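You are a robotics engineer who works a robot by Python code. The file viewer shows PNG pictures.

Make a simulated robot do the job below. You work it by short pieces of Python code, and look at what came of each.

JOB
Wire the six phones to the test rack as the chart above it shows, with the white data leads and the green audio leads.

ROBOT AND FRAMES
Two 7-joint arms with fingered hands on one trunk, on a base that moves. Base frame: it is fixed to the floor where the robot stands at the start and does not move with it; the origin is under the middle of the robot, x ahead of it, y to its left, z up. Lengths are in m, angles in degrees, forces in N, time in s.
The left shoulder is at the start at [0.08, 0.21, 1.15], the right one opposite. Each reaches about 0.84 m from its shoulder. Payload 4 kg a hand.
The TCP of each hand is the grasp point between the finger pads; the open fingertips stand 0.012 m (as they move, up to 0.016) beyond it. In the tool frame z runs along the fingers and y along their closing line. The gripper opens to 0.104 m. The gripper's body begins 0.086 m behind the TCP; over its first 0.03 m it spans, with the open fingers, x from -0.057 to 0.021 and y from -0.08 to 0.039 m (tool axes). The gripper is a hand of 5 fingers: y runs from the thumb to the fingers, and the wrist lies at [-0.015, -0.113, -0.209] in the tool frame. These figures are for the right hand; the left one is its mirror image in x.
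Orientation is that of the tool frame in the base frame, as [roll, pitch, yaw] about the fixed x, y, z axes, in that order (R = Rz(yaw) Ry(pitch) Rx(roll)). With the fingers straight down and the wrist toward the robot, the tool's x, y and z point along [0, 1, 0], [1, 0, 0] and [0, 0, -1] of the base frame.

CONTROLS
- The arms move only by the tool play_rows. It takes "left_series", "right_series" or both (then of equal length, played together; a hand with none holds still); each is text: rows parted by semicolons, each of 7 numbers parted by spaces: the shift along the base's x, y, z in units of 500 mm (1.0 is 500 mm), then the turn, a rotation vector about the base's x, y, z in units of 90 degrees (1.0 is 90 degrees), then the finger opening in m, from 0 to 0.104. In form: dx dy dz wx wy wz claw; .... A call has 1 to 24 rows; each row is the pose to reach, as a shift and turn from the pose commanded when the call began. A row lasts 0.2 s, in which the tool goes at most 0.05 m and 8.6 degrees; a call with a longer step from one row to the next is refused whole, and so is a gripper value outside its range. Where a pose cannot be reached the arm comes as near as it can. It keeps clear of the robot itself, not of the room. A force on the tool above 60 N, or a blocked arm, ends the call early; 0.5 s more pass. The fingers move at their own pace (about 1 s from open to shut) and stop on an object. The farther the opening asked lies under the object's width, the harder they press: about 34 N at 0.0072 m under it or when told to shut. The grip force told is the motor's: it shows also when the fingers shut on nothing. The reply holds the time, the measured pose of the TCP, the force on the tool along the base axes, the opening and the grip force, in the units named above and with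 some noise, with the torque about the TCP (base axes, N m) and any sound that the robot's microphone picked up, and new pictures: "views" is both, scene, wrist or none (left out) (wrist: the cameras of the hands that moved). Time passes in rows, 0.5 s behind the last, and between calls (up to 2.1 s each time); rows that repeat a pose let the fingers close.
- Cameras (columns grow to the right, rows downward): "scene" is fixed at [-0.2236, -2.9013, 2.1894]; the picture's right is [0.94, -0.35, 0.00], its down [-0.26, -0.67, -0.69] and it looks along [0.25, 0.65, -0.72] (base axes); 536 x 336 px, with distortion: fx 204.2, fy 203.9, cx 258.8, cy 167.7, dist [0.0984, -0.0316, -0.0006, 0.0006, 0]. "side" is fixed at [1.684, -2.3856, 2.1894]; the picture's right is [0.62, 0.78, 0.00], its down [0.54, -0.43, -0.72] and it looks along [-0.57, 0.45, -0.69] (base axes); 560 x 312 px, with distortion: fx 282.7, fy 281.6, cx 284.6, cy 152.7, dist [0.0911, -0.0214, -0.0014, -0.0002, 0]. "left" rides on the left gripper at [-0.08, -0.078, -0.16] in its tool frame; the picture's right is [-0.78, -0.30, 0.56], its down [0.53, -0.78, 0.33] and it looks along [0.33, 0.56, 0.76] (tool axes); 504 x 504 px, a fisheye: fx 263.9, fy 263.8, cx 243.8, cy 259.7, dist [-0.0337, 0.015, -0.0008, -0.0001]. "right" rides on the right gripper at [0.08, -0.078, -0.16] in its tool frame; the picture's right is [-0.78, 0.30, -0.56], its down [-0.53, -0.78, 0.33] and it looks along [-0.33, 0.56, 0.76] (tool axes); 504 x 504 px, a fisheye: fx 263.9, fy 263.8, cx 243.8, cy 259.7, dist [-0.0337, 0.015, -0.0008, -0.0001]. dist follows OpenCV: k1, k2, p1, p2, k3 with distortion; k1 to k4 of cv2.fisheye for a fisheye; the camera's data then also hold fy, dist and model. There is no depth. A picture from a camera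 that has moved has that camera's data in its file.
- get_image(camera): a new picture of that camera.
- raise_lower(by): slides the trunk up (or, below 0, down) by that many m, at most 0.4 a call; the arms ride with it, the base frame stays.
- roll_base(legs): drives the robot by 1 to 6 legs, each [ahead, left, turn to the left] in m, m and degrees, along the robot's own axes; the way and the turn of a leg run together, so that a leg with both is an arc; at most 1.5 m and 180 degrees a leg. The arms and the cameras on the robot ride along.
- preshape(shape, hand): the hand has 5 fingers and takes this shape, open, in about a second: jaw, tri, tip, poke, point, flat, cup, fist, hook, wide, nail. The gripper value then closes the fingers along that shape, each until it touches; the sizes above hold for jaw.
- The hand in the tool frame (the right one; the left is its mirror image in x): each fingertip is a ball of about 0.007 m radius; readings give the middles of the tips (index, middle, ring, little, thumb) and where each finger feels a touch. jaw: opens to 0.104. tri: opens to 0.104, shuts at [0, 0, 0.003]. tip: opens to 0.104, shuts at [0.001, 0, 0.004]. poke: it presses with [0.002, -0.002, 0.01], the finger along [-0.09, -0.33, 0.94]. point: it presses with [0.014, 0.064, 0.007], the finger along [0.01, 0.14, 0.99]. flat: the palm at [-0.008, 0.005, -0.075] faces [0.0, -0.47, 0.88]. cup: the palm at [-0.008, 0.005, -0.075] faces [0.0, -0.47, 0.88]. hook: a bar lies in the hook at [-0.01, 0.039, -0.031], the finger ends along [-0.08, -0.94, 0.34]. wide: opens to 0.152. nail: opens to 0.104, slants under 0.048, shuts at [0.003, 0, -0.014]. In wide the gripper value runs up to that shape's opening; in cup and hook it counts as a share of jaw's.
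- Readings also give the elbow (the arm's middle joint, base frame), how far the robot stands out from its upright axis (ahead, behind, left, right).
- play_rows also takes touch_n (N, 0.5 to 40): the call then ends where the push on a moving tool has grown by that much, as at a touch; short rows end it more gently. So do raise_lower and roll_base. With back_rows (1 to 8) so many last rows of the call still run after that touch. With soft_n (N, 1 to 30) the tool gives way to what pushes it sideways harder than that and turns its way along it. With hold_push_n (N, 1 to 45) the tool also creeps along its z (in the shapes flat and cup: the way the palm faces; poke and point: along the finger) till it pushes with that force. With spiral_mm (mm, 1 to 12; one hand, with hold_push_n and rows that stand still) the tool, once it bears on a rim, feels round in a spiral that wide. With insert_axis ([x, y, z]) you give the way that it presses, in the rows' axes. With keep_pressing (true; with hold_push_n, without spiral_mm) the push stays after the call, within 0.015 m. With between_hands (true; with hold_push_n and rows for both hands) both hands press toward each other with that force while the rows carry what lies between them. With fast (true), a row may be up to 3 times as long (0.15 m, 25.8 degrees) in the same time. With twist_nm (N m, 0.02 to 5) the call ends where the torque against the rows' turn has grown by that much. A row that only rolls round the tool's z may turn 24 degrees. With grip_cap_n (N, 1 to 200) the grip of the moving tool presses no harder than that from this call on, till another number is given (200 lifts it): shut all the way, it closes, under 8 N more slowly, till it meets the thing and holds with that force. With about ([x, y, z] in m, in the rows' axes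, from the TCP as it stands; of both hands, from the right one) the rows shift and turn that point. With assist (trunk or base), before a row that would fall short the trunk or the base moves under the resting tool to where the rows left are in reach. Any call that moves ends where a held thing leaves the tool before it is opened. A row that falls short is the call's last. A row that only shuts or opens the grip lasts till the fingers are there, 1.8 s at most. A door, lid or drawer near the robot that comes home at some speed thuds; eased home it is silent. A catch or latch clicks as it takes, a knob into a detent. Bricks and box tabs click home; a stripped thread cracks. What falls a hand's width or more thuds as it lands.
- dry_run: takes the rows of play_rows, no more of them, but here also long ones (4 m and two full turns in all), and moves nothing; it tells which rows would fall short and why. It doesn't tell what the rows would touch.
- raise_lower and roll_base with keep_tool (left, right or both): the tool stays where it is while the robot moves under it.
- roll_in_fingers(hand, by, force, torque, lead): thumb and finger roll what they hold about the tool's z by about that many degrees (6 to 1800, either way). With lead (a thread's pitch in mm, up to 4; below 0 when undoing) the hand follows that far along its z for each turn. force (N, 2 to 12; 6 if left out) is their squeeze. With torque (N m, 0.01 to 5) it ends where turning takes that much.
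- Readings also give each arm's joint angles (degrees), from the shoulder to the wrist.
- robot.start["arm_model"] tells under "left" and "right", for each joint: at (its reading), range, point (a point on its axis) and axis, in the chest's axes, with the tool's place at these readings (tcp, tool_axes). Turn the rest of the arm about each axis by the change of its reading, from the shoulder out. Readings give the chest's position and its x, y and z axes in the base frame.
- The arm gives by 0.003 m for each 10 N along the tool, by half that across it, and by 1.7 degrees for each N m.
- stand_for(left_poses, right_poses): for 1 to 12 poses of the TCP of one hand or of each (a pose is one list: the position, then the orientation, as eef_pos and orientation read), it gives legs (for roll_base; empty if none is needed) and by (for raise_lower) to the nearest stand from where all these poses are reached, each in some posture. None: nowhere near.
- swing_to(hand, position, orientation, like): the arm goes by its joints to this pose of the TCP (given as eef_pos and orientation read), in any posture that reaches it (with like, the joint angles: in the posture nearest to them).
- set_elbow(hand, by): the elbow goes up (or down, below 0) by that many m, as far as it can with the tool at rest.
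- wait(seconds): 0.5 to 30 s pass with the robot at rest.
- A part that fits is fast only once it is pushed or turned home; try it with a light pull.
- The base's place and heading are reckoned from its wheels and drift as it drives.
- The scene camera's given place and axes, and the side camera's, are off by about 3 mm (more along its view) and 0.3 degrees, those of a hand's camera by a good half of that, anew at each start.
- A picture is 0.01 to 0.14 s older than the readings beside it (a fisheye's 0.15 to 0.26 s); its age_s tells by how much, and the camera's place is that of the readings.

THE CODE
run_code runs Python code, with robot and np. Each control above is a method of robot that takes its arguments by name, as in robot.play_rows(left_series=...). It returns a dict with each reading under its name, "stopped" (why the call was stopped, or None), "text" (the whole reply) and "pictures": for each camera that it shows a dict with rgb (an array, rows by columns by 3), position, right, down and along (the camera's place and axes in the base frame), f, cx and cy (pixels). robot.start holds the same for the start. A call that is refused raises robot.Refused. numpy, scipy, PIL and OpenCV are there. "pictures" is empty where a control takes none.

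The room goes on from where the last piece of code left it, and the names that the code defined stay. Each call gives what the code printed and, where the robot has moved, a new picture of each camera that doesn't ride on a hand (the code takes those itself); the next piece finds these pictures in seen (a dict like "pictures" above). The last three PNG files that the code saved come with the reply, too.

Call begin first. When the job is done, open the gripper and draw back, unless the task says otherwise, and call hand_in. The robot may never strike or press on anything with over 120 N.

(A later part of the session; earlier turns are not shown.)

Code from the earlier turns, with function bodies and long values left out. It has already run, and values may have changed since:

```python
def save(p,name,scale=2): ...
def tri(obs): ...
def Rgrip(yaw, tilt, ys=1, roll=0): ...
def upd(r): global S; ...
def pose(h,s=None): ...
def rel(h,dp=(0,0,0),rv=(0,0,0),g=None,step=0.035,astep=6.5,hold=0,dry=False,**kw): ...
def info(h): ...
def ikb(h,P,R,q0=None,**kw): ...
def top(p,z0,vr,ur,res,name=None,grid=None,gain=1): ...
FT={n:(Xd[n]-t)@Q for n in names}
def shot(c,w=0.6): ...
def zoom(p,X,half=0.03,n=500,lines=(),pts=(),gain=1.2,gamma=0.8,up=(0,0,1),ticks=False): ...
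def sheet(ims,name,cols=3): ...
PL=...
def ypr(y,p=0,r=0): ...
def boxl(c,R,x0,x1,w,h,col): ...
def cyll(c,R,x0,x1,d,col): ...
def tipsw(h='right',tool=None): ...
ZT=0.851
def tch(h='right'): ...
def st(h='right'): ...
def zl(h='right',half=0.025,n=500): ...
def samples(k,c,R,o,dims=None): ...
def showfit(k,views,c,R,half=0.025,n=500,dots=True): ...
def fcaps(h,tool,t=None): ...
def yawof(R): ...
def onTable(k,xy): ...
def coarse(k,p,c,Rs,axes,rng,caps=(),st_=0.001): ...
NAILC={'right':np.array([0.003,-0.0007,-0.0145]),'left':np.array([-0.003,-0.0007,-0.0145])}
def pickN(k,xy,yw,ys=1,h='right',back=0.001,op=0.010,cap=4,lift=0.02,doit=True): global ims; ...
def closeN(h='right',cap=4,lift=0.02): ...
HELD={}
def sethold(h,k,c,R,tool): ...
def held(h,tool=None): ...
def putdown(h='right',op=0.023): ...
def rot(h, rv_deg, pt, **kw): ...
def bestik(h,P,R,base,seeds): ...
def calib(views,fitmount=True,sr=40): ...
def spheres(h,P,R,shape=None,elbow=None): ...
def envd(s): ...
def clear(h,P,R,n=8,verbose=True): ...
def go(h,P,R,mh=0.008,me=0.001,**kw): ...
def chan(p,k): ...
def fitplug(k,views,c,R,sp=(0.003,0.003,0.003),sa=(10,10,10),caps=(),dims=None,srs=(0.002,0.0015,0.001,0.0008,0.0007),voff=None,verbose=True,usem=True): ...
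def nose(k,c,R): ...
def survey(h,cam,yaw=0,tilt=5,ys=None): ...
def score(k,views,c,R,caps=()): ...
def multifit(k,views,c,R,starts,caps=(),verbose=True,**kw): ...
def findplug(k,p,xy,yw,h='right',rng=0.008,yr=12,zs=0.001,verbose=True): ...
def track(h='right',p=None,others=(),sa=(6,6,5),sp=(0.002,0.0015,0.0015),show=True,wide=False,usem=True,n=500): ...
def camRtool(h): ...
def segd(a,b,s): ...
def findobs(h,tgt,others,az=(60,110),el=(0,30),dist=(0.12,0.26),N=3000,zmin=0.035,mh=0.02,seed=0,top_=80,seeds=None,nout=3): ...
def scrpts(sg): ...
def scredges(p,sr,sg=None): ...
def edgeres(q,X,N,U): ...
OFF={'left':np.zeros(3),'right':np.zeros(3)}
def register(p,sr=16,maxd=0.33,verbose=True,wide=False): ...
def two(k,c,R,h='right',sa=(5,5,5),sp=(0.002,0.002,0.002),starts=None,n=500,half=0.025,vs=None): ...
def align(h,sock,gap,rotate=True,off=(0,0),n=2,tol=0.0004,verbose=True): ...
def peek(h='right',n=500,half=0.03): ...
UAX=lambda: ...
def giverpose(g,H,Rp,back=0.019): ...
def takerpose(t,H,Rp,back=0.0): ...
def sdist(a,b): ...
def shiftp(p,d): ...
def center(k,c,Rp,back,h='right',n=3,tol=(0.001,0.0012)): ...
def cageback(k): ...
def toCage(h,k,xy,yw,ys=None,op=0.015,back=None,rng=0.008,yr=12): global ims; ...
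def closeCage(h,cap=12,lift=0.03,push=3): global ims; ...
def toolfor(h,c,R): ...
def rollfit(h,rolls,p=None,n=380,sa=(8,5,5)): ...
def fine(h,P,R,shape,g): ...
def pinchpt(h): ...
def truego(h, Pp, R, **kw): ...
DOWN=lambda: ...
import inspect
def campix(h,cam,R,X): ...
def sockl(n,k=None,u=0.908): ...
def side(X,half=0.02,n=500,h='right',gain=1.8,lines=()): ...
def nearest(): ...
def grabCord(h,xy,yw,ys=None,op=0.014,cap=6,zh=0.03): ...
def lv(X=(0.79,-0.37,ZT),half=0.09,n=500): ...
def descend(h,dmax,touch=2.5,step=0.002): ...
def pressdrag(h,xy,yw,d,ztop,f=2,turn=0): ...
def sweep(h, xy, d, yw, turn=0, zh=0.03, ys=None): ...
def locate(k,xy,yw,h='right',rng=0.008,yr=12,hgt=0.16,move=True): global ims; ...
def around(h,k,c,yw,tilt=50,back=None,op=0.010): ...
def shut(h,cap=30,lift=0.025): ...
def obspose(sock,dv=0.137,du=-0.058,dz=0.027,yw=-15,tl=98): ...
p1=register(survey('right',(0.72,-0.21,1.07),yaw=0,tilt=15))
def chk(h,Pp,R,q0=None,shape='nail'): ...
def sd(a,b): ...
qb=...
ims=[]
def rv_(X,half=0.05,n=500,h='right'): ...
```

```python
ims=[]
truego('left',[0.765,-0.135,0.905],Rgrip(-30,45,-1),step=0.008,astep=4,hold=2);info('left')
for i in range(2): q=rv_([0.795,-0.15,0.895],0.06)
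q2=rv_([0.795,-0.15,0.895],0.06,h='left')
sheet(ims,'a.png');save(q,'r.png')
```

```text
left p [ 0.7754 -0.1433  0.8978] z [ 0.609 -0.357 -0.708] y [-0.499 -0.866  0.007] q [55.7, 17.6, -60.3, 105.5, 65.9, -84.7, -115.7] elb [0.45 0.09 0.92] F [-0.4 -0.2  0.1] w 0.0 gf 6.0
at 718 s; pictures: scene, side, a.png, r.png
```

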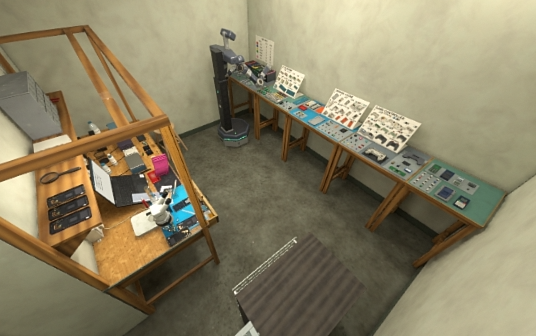

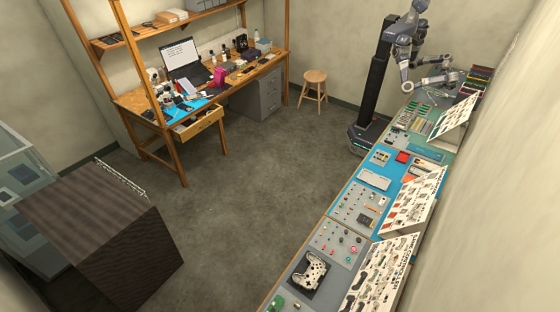

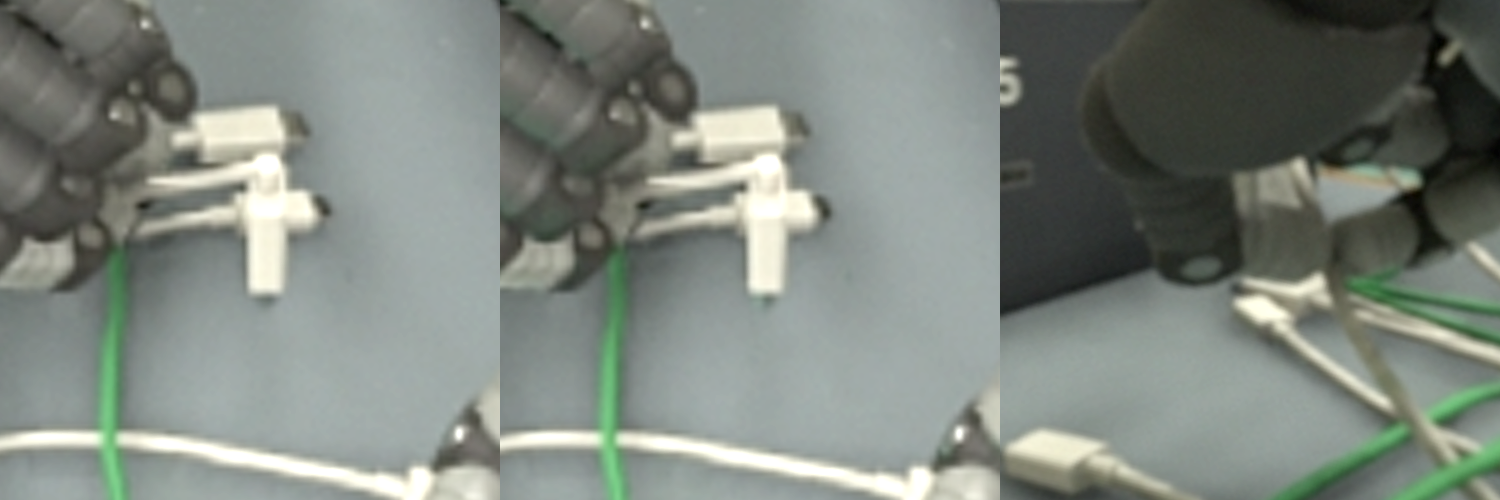

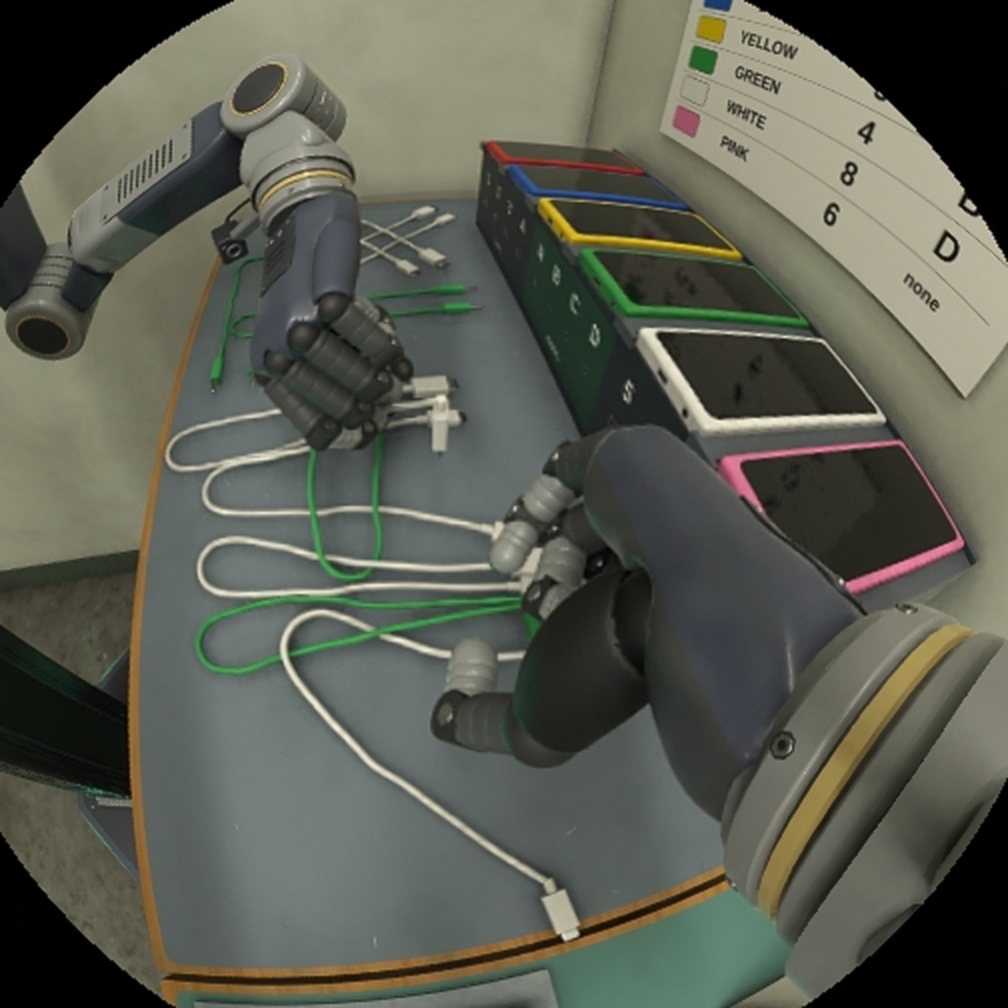

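```python
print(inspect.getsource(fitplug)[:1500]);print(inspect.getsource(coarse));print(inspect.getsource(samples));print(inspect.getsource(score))
v1=register(q)
truego('right',[0.83,-0.20,0.935],Rgrip(-15,-25,1),hold=1);v2=register(shot('right'));ims=[zoom(v,[0.80,-0.15,0.90],0.05,600,gain=1.3) for v in (v1,v2)];sheet(ims,'a.png');Z=ims
```

```text
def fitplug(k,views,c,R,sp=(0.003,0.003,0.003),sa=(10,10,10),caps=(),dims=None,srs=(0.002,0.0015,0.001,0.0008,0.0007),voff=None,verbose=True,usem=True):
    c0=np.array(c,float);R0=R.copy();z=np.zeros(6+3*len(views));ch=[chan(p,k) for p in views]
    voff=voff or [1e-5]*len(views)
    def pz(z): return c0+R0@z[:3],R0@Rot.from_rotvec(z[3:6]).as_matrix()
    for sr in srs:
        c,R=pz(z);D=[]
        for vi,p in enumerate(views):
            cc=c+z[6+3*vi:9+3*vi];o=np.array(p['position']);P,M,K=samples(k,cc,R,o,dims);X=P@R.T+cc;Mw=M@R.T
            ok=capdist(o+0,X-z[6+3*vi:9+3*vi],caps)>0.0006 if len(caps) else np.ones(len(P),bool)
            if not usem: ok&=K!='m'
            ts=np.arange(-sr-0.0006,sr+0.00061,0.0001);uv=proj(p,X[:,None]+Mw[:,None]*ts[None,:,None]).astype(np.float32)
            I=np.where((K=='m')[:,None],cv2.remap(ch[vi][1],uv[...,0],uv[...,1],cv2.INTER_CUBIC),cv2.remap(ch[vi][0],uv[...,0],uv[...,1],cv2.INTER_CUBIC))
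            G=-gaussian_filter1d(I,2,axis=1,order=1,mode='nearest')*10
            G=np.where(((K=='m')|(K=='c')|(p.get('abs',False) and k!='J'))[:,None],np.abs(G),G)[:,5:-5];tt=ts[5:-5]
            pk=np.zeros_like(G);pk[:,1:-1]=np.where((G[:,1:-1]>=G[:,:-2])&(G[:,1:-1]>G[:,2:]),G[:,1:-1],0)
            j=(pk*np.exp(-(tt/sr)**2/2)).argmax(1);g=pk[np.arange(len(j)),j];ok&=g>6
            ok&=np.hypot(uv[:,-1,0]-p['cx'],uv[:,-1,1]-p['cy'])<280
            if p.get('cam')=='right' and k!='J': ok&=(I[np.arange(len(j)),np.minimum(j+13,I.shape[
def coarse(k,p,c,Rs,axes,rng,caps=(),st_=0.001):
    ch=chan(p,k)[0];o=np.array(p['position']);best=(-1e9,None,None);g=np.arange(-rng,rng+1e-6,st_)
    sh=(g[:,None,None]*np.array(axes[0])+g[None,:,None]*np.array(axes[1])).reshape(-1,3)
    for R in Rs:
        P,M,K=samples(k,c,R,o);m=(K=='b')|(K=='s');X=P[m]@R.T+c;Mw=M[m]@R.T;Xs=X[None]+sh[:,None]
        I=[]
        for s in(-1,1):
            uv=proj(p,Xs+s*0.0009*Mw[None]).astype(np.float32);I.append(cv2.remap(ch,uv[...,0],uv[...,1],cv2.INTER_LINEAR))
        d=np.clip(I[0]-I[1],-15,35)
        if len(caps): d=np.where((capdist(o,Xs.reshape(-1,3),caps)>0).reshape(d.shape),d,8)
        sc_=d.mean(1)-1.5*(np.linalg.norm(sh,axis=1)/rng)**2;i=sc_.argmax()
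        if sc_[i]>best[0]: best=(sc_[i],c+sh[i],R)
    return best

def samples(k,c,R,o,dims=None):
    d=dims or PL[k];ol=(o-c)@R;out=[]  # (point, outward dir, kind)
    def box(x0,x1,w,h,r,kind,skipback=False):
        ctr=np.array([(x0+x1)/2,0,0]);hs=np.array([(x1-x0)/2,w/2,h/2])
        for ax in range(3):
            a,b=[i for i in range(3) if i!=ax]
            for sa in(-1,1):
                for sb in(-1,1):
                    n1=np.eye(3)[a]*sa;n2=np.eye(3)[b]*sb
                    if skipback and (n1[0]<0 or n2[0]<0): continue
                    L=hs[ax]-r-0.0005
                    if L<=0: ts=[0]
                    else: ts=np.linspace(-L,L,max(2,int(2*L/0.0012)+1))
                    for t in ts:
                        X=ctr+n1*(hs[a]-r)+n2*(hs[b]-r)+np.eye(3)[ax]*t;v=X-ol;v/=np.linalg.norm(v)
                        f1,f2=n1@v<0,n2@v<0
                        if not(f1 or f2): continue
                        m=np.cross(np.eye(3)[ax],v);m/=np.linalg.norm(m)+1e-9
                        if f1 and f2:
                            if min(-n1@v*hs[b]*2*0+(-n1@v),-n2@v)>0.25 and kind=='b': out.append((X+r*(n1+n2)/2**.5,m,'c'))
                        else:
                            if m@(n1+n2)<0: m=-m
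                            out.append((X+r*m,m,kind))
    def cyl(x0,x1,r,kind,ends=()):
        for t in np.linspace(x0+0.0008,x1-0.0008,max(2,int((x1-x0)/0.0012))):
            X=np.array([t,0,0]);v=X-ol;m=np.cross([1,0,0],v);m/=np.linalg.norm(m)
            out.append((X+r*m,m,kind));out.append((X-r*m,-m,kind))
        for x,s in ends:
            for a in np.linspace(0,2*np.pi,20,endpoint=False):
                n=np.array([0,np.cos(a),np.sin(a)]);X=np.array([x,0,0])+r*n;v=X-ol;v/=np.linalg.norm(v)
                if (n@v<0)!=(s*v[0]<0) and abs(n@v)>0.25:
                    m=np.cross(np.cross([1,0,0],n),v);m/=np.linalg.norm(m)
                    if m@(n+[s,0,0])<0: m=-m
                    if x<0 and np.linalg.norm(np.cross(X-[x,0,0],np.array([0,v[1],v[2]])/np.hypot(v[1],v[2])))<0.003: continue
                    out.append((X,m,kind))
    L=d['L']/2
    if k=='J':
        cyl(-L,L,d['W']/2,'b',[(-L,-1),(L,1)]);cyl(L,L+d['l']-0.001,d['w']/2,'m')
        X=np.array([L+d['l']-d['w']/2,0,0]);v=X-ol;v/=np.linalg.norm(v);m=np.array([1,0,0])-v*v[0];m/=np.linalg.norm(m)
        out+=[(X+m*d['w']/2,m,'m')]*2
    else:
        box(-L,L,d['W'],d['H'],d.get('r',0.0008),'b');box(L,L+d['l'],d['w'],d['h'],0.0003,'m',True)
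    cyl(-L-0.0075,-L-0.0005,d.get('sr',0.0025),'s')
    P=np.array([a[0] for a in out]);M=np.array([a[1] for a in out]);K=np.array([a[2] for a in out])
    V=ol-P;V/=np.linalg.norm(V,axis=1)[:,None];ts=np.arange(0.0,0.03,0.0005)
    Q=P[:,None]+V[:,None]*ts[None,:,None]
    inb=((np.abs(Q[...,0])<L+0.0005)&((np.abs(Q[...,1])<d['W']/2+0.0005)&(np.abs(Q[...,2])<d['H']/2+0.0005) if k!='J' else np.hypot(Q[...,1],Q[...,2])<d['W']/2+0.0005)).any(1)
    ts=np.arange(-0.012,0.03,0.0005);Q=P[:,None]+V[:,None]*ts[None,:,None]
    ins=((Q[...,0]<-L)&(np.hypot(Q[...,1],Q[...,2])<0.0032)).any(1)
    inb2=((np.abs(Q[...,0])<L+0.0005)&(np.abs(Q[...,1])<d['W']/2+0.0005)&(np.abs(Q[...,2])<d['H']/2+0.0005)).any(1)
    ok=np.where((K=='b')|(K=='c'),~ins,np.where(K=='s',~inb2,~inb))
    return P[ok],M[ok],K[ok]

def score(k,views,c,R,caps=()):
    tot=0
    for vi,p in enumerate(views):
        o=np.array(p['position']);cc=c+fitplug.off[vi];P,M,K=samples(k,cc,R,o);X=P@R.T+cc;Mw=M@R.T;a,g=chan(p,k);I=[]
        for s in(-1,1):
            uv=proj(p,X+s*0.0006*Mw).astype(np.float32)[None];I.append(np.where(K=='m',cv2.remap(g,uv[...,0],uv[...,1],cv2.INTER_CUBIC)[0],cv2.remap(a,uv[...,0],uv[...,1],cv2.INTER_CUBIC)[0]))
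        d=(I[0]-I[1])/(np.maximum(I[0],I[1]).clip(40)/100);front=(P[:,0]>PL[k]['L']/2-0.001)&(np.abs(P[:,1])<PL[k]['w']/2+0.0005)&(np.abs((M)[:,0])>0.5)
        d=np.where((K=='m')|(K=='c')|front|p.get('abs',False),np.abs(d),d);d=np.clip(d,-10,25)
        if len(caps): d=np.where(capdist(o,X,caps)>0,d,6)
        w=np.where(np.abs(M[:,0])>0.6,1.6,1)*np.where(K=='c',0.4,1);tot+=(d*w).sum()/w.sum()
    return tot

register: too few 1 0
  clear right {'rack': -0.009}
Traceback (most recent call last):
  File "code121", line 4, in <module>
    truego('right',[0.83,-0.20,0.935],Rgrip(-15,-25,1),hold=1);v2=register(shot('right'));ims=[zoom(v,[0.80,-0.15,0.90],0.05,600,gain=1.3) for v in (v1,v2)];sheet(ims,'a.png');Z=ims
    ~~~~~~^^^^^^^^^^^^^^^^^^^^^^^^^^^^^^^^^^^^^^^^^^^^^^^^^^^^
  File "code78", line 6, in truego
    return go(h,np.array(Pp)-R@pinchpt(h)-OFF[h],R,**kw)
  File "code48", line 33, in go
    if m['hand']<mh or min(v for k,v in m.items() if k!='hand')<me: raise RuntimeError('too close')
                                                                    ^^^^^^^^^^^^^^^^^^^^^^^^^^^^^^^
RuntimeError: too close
at 718 s; pictures: none, as the robot has not moved
```

```python
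truego('right',[0.80,-0.225,0.915],Rgrip(-30,-5,1),hold=1);v2=register(shot('right'));ims=[zoom(v,[0.80,-0.15,0.90],0.05,600,gain=1.3) for v in (v1,v2)];sheet(ims,'a.png');Z=ims
```

```text
reg right 6 0 dTCP mm [ 1.2 -3.   1.4] drot [-0.03 -0.04 -0.05] med 0.38
at 720 s; pictures: scene, side, a.png
```

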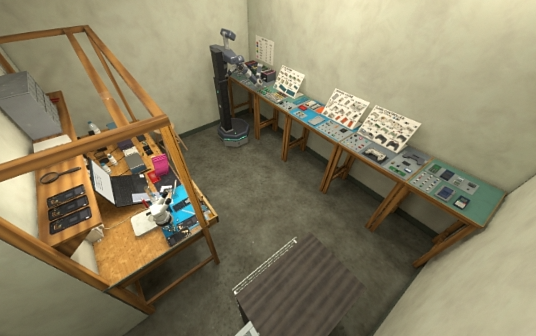

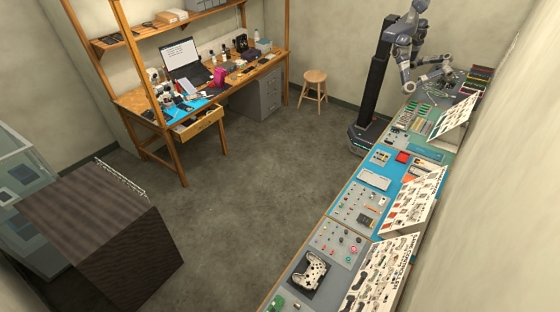

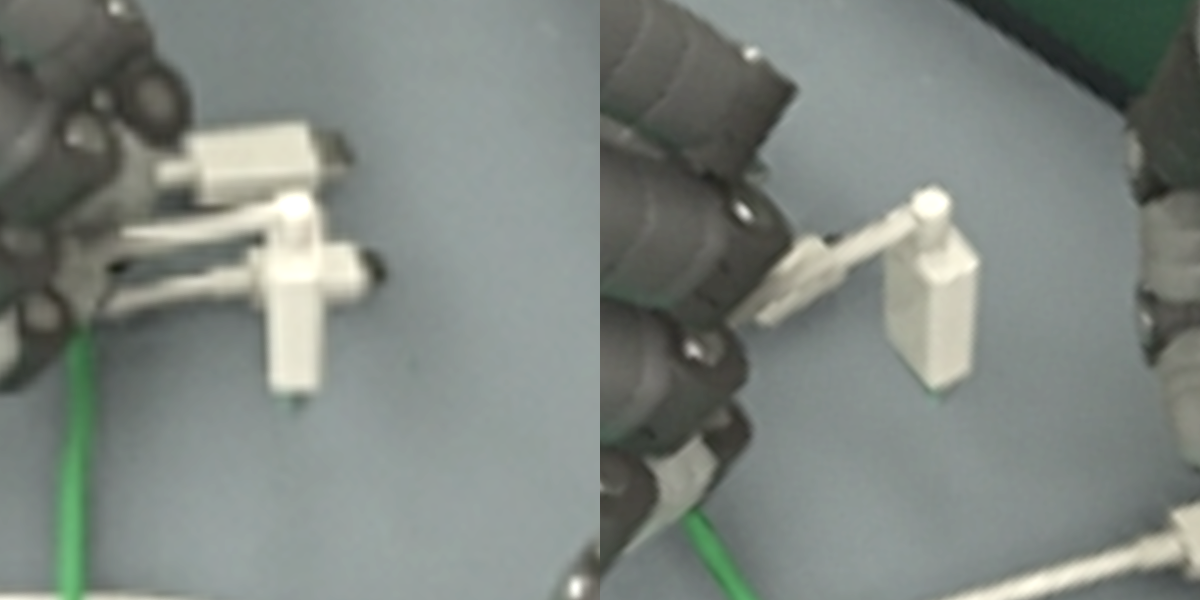

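```python
Jt=tri([(v1,Z[0].inv(295,205)),(v2,Z[1].inv(332,203))]);print(Jt)
Jt=Jt[0] if isinstance(Jt,tuple) else Jt
def fitdang(k,vs,c,psi,dps=(-30,-15,0,15,30),caps=(),voff=None,sp=(0.003,0.002,0.002),n=500,srs=(0.002,0.0013,0.001,0.0008)):
    for q in vs: q['abs']=False
    c,R=multifit(k,vs,c,ypr(psi,90,0),[((0,0,0),(0,0,d)) for d in dps],caps,verbose=False,sp=sp,sa=(10,1,1),voff=voff or [1e-5]+[0.001]*(len(vs)-1),srs=srs)
    ps=np.degrees(np.arctan2(R[1,2],R[0,2]));print('  dang',c.round(4),'psi %.1f'%ps,'axis',R[:,0].round(3),'inl',int((np.abs(fitplug.r)<1).sum()),'/',len(fitplug.r))
    ims.extend(showfit(k,vs,c,R,n=n));return c,ps
ims=[];c,ps=fitdang('A',[v2,v1],Jt-[0,0,0.0213],-5);sheet(ims,'a.png')
```

```text
(array([ 0.7973, -0.1602,  0.9319]), [array([ 0.1, -0.3]), array([-0.3,  0.4])])
  dang [ 0.7968 -0.1603  0.9125] psi -13.0 axis [ 0.005  0.004 -1.   ] inl 152 / 177
at 720 s; pictures: a.png
```

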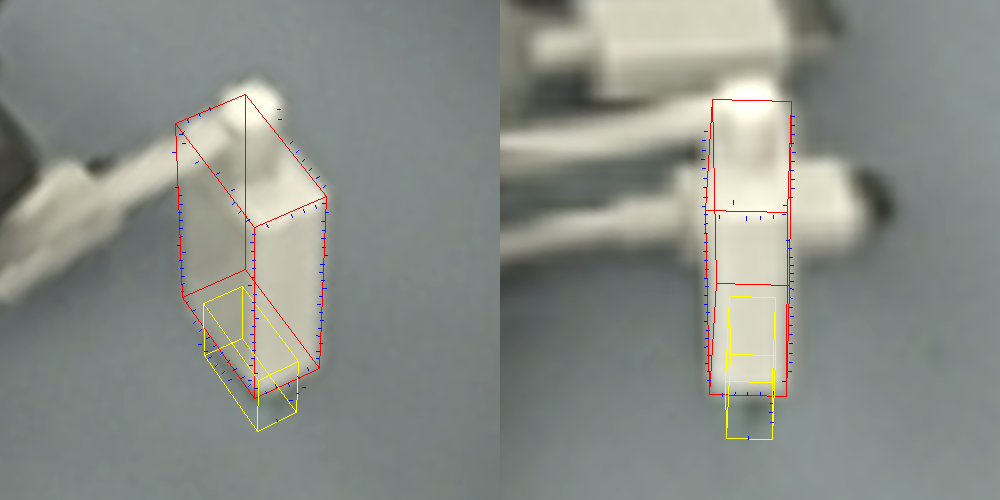

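```python
ims=[];k='A';Rt=Rgrip(ps,-30,1);Pp=c+[0,0,0.0065];fw=ypr(ps)[:,0]
truego('right',Pp+fw*0.012+[0,-0.05,0.04],Rt,g=0.03)
truego('right',Pp+fw*0.012+[0,0,0.04],Rt,mh=0.004)
truego('right',Pp+[0,0,0.002],Rt,step=0.008,hold=2,mh=0.0);nearest()
def measure(k,c,ps,h='right',extra=(),dps=(-12,0,12),rng=0.004):
    p=register(shot(h,0.6),verbose=False);caps=fcaps(h,p['tool']);R=ypr(ps,90,0)
    s,c,_=coarse(k,p,c,[R],R.T[1:],rng,caps,0.0005)
    c,ps=fitdang(k,[p]+list(extra),c,ps,dps,caps,sp=(0.001,0.002,0.002),srs=(0.0013,0.001,0.0008));R=ypr(ps,90,0);tp=tipsw(h,p['tool']);e=(tp-c)@R
    print('  tips in plug frame mm (along,side,up)',(e*1e3).round(1).tolist(),'hand yaw %.1f'%np.degrees(np.arctan2(-p['tool'][1][0,1],p['tool'][1][1,1])),p['ok']);measure.p=p
    ims.append(zoom(p,c,0.03,500,pts=tp,gain=1.4));return c,ps,e.mean(0)
c,ps,e=measure(k,c,ps);sheet(ims,'a.png')
```

```text
clear right {'rack': 0.017}
  clear right {'rack': 0.017}
  clear right {'rack': 0.009, 'hand': 0.016}
0.01735135733142887 17 92 [ 0.777 -0.111  0.907  0.009] 3 [ 0.805 -0.125  0.924  0.009]
  dang [ 0.7983 -0.1593  0.9125] psi -13.4 axis [ 0.015 -0.001 -1.   ] inl 42 / 50
  tips in plug frame mm (along,side,up) [[-10.6, 24.3, 0.4], [-11.2, -20.2, 1.3]] hand yaw -13.0 True
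at 724 s; pictures: scene, side, a.png
```

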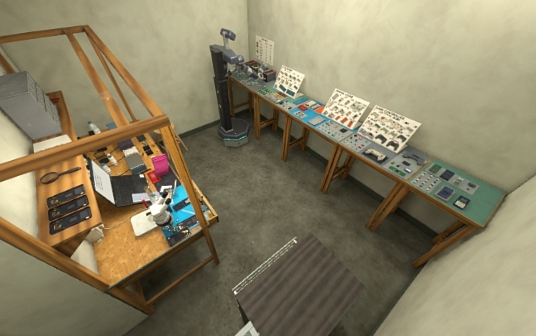

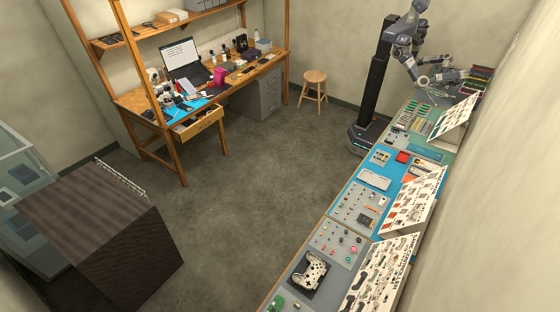

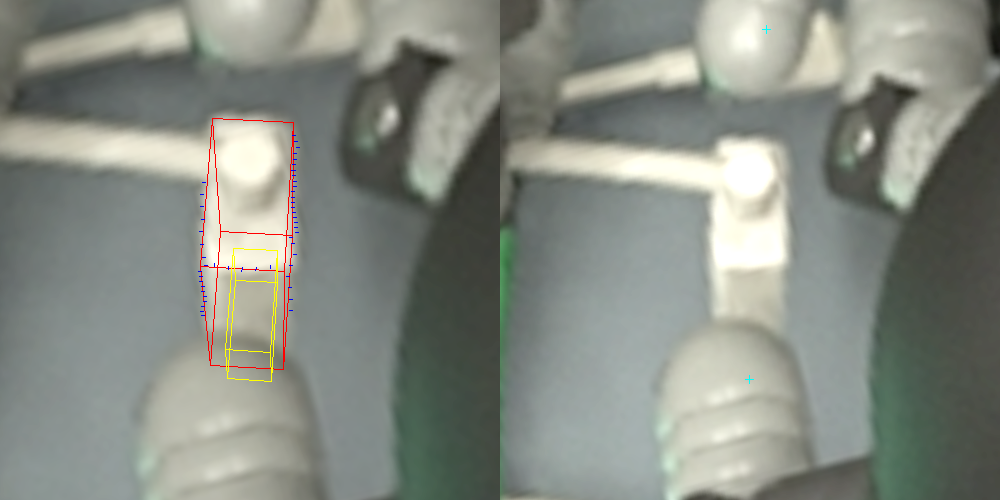

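```python
ims=[];R=ypr(ps,90,0)
rel('right',R@(np.array([-0.0065,0,0.0015])-e)*0.85,hold=2)
c,ps,e=measure(k,c,ps)
rel('right',g=0.02,hold=1);c,ps,e=measure(k,c,ps)
sheet(ims,'a.png',2)
```

```text
dang [ 0.7988 -0.1579  0.9126] psi -13.7 axis [ 0.005 -0.005 -1.   ] inl 43 / 58
  tips in plug frame mm (along,side,up) [[-7.7, 21.8, 1.1], [-8.3, -22.7, 2.2]] hand yaw -13.1 True
  dang [ 0.7989 -0.1571  0.9126] psi -13.5 axis [ 0.01  -0.002 -1.   ] inl 37 / 44
  tips in plug frame mm (along,side,up) [[-6.3, 16.4, -0.8], [-8.4, -18.2, 1.6]] hand yaw -13.1 True
at 728 s; pictures: scene, side, a.png
```

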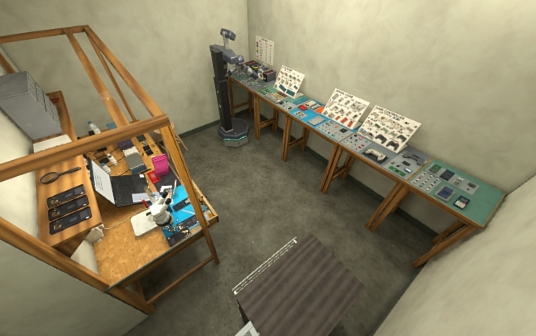

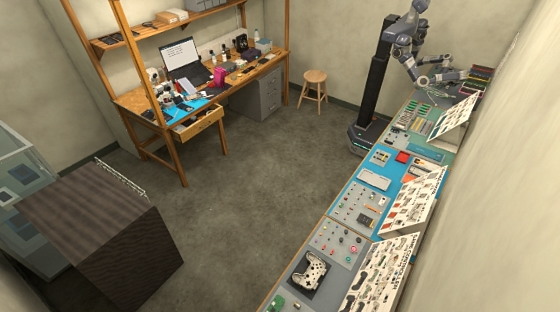

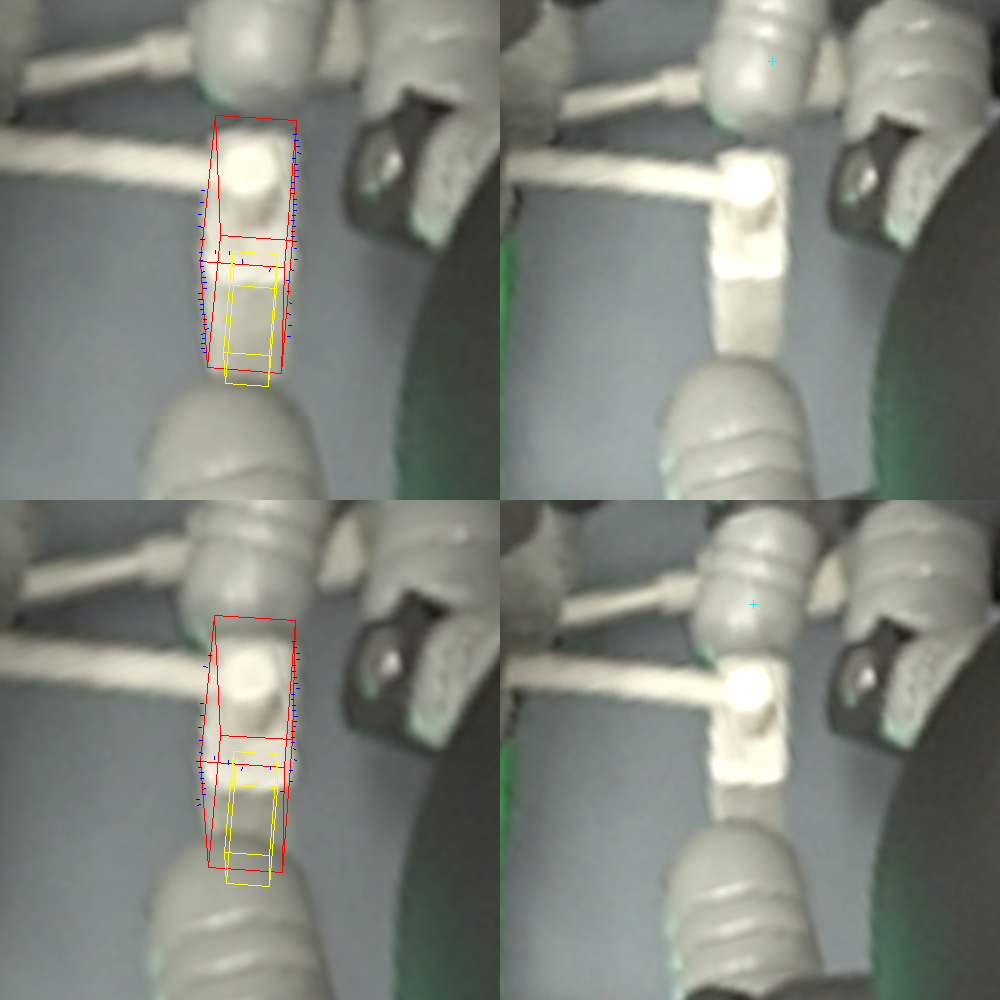

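```python
ims=[];R=ypr(ps,90,0)
rel('right',R[:,2]*0.0008,hold=1)
rel('right',g=0,hold=3,grip_cap_n=5);st();zl()
rel('right',hold=3,grip_cap_n=30);st();zl()
upd(robot.wait(seconds=2));st();p=zl()
sheet(ims,'a.png')
```

```text
p [ 0.7921 -0.1584  0.9052] F [ 0.1 -0.2  0.1] w 0.0111 gf 4.9 tips [0.003, 0.0123, -0.0125] [0.0027, -0.0133, -0.0154] touch [[-0.0003, 0.0079, -0.009], None, None, None, [0.0015, -0.0077, -0.0097]]
  p [ 0.7921 -0.1584  0.9052] F [ 0.4 -0.2  0.4] w 0.0089 gf 30.0 tips [0.0032, 0.0118, -0.0133] [0.0027, -0.0133, -0.0154] touch [[-0.0008, 0.007, -0.008], None, None, None, [0.0006, -0.0089, -0.0077]]
  p [ 0.7921 -0.1585  0.9052] F [ 0.3 -0.2  0.2] w 0.0088 gf 30.2 tips [0.0032, 0.0118, -0.0133] [0.0039, -0.0138, -0.014] touch [[-0.0005, 0.0064, -0.0079], None, None, None, [0.0009, -0.0091, -0.0072]]
at 734 s; pictures: scene, side, a.png
```

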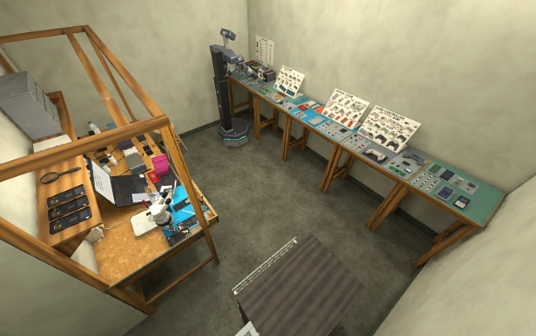

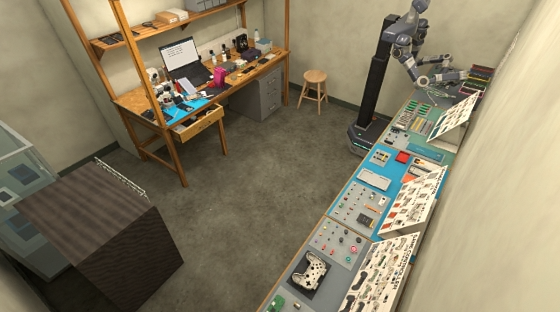

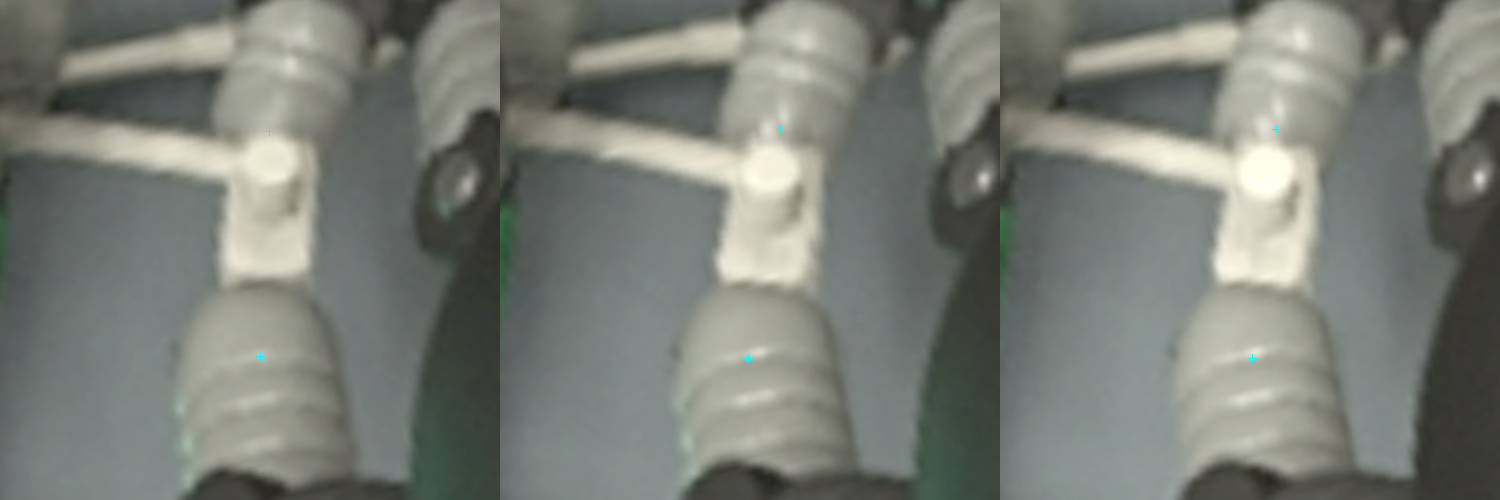

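```python
ims=[]
def takeover(k,c,ps,h='right'):
    p=register(shot(h,0.5),verbose=False);R=ypr(ps,90,0);t=np.array([tch(h)[0],tch(h)[4]])@p['tool'][1].T+p['tool'][0]
    c=c+R[:,1]*((t.mean(0)-c)@R[:,1]);c=c+R[:,2]*((tipsw(h,p['tool']).mean(0)-c)@R[:,2]-0.0008);sethold(h,k,c,R,p['tool']);print('  in tool',(HELD[h][1]*1e3).round(1))
rel('right',hold=1,grip_cap_n=15);takeover('A',c,ps)
rel('left',g=0.022,hold=1);P,R=pose('left');rel('left',-R[:,2]*0.03,step=0.01);st()
go('left',pose('left')[0]+[0.0,0.10,0.06],R,mh=0.004)
def front(h,sock,gap,R=np.eye(3)):
    k=HELD[h][0];P,Rt=toolfor(h,FT[sock]+[-gap-PL[k]['L']/2-PL[k]['l'],0,0],R);return P-OFF[h],Rt
P,Rt=front('right','5',0.03);go('right',P+[-0.02,0,0.012],Rt,step=0.01,astep=6);st()
P,Rt=front('right','5',0.012);go('right',P,Rt,step=0.01,hold=1);st();zl();info('right')
sheet(ims,'a.png')
```

```text
in tool [ 0.9 -1.2 -7.6]
  p [ 0.7921 -0.1583  0.9051] F [ 0.2 -0.2 -0.3] w 0.0084 gf 15.0 tips [0.0057, 0.0124, -0.0126] [0.0037, -0.0141, -0.0154] touch [[0.0036, 0.0073, -0.0087], None, None, None, [0.0024, -0.0093, -0.0101]]
  p [ 0.8395 -0.1613  0.9052] F [-0.1  0.6 -0.2] w 0.0084 gf 15.3 tips [0.0081, 0.0113, -0.0128] [0.0054, -0.0136, -0.0137] touch [[0.0061, 0.0075, -0.0083], None, None, None, [0.0054, -0.0088, -0.011]]
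  p [ 0.8801 -0.1606  0.8936] F [1.1 0.2 0.2] w 0.0084 gf 14.8 tips [0.0081, 0.0113, -0.0128] [0.0054, -0.0136, -0.0137] touch [[0.0064, 0.0069, -0.008], None, None, None, [0.0048, -0.0085, -0.0115]]
right p [ 0.8797 -0.1606  0.894 ] z [ 0.867 -0.001 -0.498] y [-0.     1.    -0.003] q [31.5, 38.1, -86.4, 93.8, 10.2, -32.8, -40.5] elb [ 0.55 -0.53  0.97] F [-0.1 -0.1 -0.7] w 0.0084 gf 15.4
at 746 s; pictures: scene, side, a.png
```

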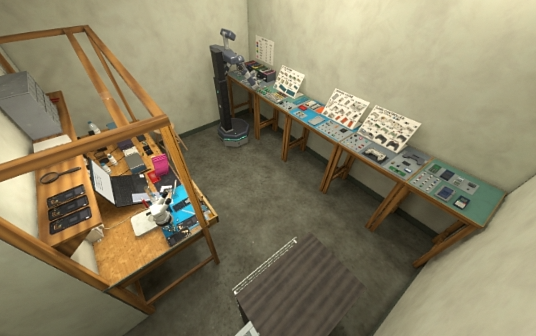

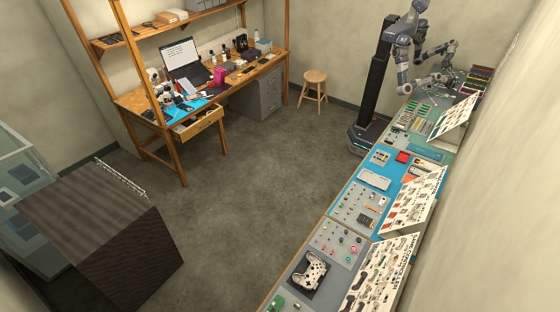

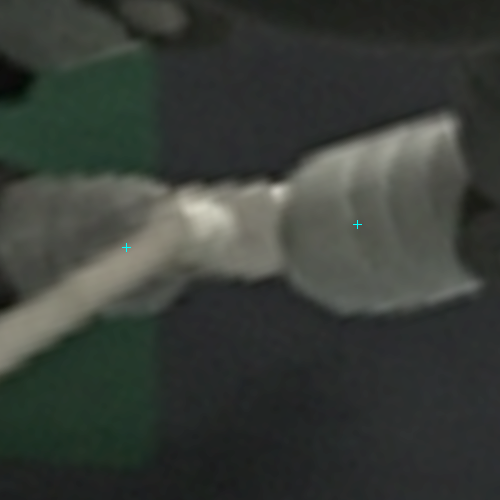

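```python
ims=[]
Pl,Rl=obspose('5',dv=0.145,du=-0.06)
go('left',Pl+[-0.03,0.06,0.05],Rl);go('left',Pl+[0,0.03,0.02],Rl);go('left',Pl,Rl,hold=1);nearest();st()
starts=[((0,0,0),(y_,p_,r_)) for y_ in (0,) for p_ in (-6,0,6) for r_ in (-10,0,10)]
c,R=two('A',None,None,starts=starts);vs=two.vs
ims+= [zoom(q,c,0.025,500,gain=1.7) for q in vs]
sheet(ims,'a.png',2);print([q['ok'] for q in vs],OFF)
```

```text
0.025889717712418693 62 92 [ 0.869 -0.116  1.011  0.018] 58 [ 0.839 -0.134  0.971  0.009]
  p [ 0.8804 -0.16    0.8931] F [-1.1  0.5  0.1] w 0.0089 gf 15.0 tips [0.0067, 0.0121, -0.0128] [0.0023, -0.0127, -0.0149] touch [[0.0021, 0.0073, -0.0081], None, None, None, [0.0013, -0.008, -0.0112]]
fit A c [ 0.8755 -0.1616  0.8958] ypr [ -3.4   3.9 -12.5] score 26.0 inl 49 / 73
   nose [ 0.8977 -0.1629  0.8943] in tool [ 0.5 -0.2 -5.8]
[True, True] {'left': array([ 0.0004, -0.0001, -0.0009]), 'right': array([ 0.0007, -0.0006,  0.0008])}
at 752 s; pictures: scene, side, a.png
```

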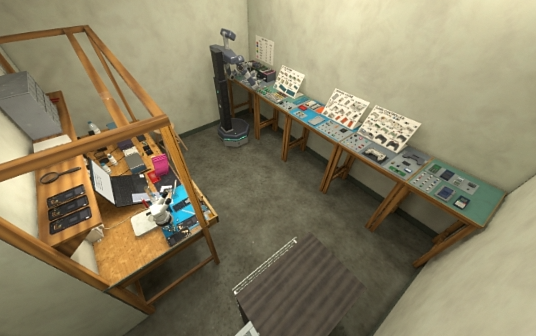

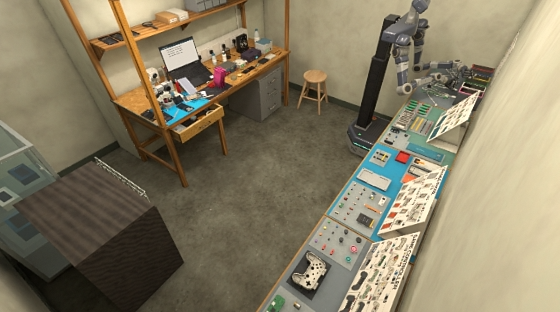

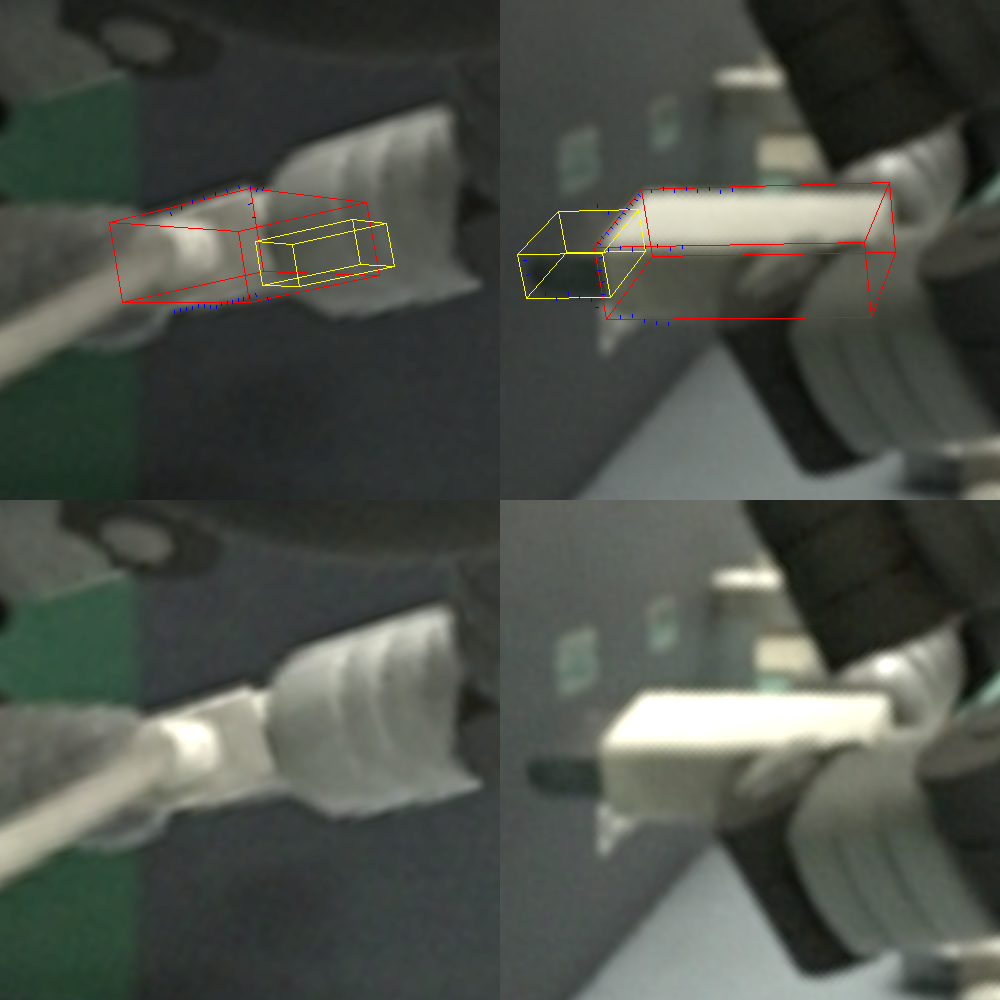

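```python
ims=[]
rel('right',hold=0,grip_cap_n=12)
align('right','5',0.003,n=1);st()
c,R=two('A',None,None,starts=[((0,0,0),(0,0,r_)) for r_ in (-6,0,6)]);vs=two.vs
ims+= [zoom(q,nose('A',c,R),0.02,500,gain=1.9) for q in vs]
sheet(ims,'a.png',2);print(FT['5']-nose('A',c,R))
```

```text
align err mm [7.1 0.8 3.4] rot [12.4 -4.2  2.9] 
  align err mm [ 0.2  0.9 -1.3] rot [ 0.8 -0.1  0.5] 
  p [ 0.8889 -0.1607  0.8968] F [-0.1 -0.  -0.7] w 0.0095 gf 11.9 tips [0.0032, 0.0122, -0.0128] [0.0055, -0.0136, -0.0148] touch [[0.0004, 0.0076, -0.008], None, None, None, [0.0013, -0.0092, -0.0093]]
fit A c [ 0.8836 -0.1629  0.8986] ypr [-0.4  1.3  3.6] score 28.3 inl 48 / 78
   nose [ 0.9059 -0.163   0.898 ] in tool [ 1.2  0.5 -4.6]
[ 0.0019  0.0008 -0.0003]
at 756 s; pictures: scene, side, a.png
```

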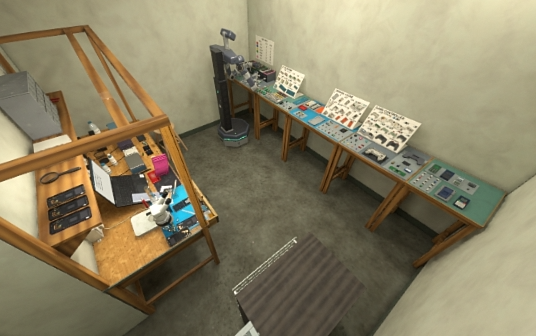

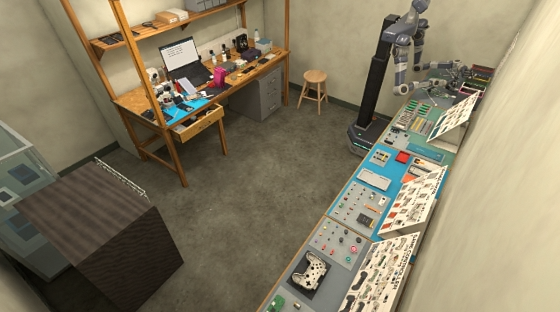

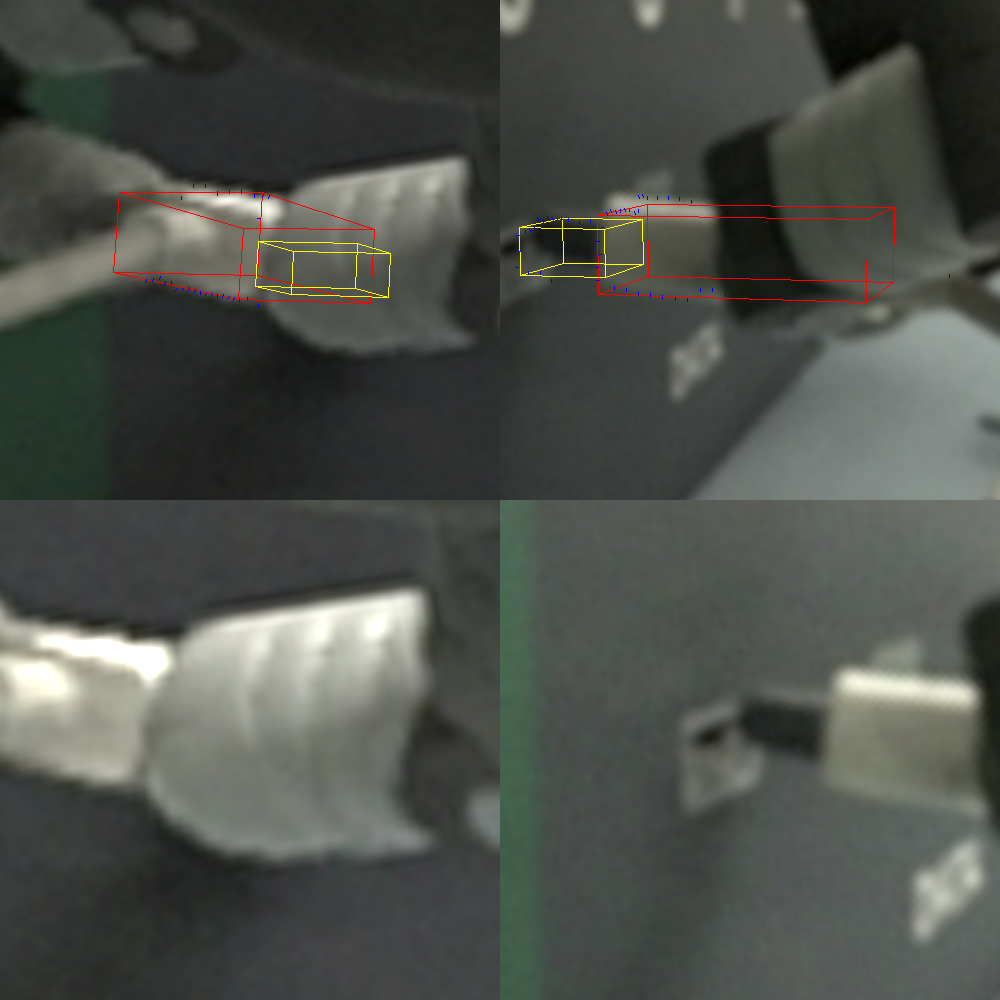

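```python
ims=[]
c,R=two('A',c,R,starts=[((0,0,z_),(0,p_,r_)) for r_ in (0,6,12) for p_ in (-6,0) for z_ in (0,0.0012)],vs=vs)
print(FT['5']-nose('A',c,R));sheet(ims,'a.png',2)
```

```text
fit A c [ 0.8835 -0.1623  0.8986] ypr [1.3 1.8 6.1] score 28.2 inl 42 / 76
   nose [ 0.9057 -0.1618  0.8979] in tool [ 1.3  1.1 -4.6]
[ 0.0021 -0.0005 -0.0002]
at 756 s; pictures: a.png
```

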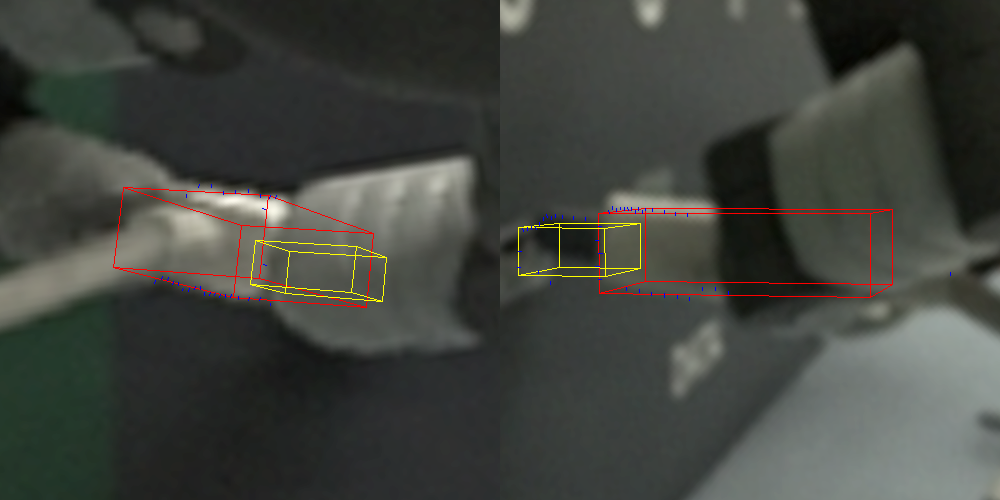

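```python
def guide(n,k):
    d=PL[k];c=FT[n];L=[]
    if k=='J': L=cyll(c,np.eye(3),-d['l']-0.004,0,d['w'],(0,255,255))
    else: L=boxl(c,np.eye(3),-d['l']-0.003,0,d['w'],d['h'],(0,255,255))
    return L
ims=[zoom(vs[1],FT['5']+[-0.008,0,0],0.018,700,gain=2.0,lines=guide('5','A')),zoom(vs[0],FT['5']+[-0.025,0,0],0.02,700,gain=2.0,lines=boxl(FT['5']+[-0.0245,0,0],np.eye(3),-0.01326,0.01326,0.0154,0.0078,(0,255,255)))];sheet(ims,'a.png')
```

```text
at 756 s; pictures: a.png
```

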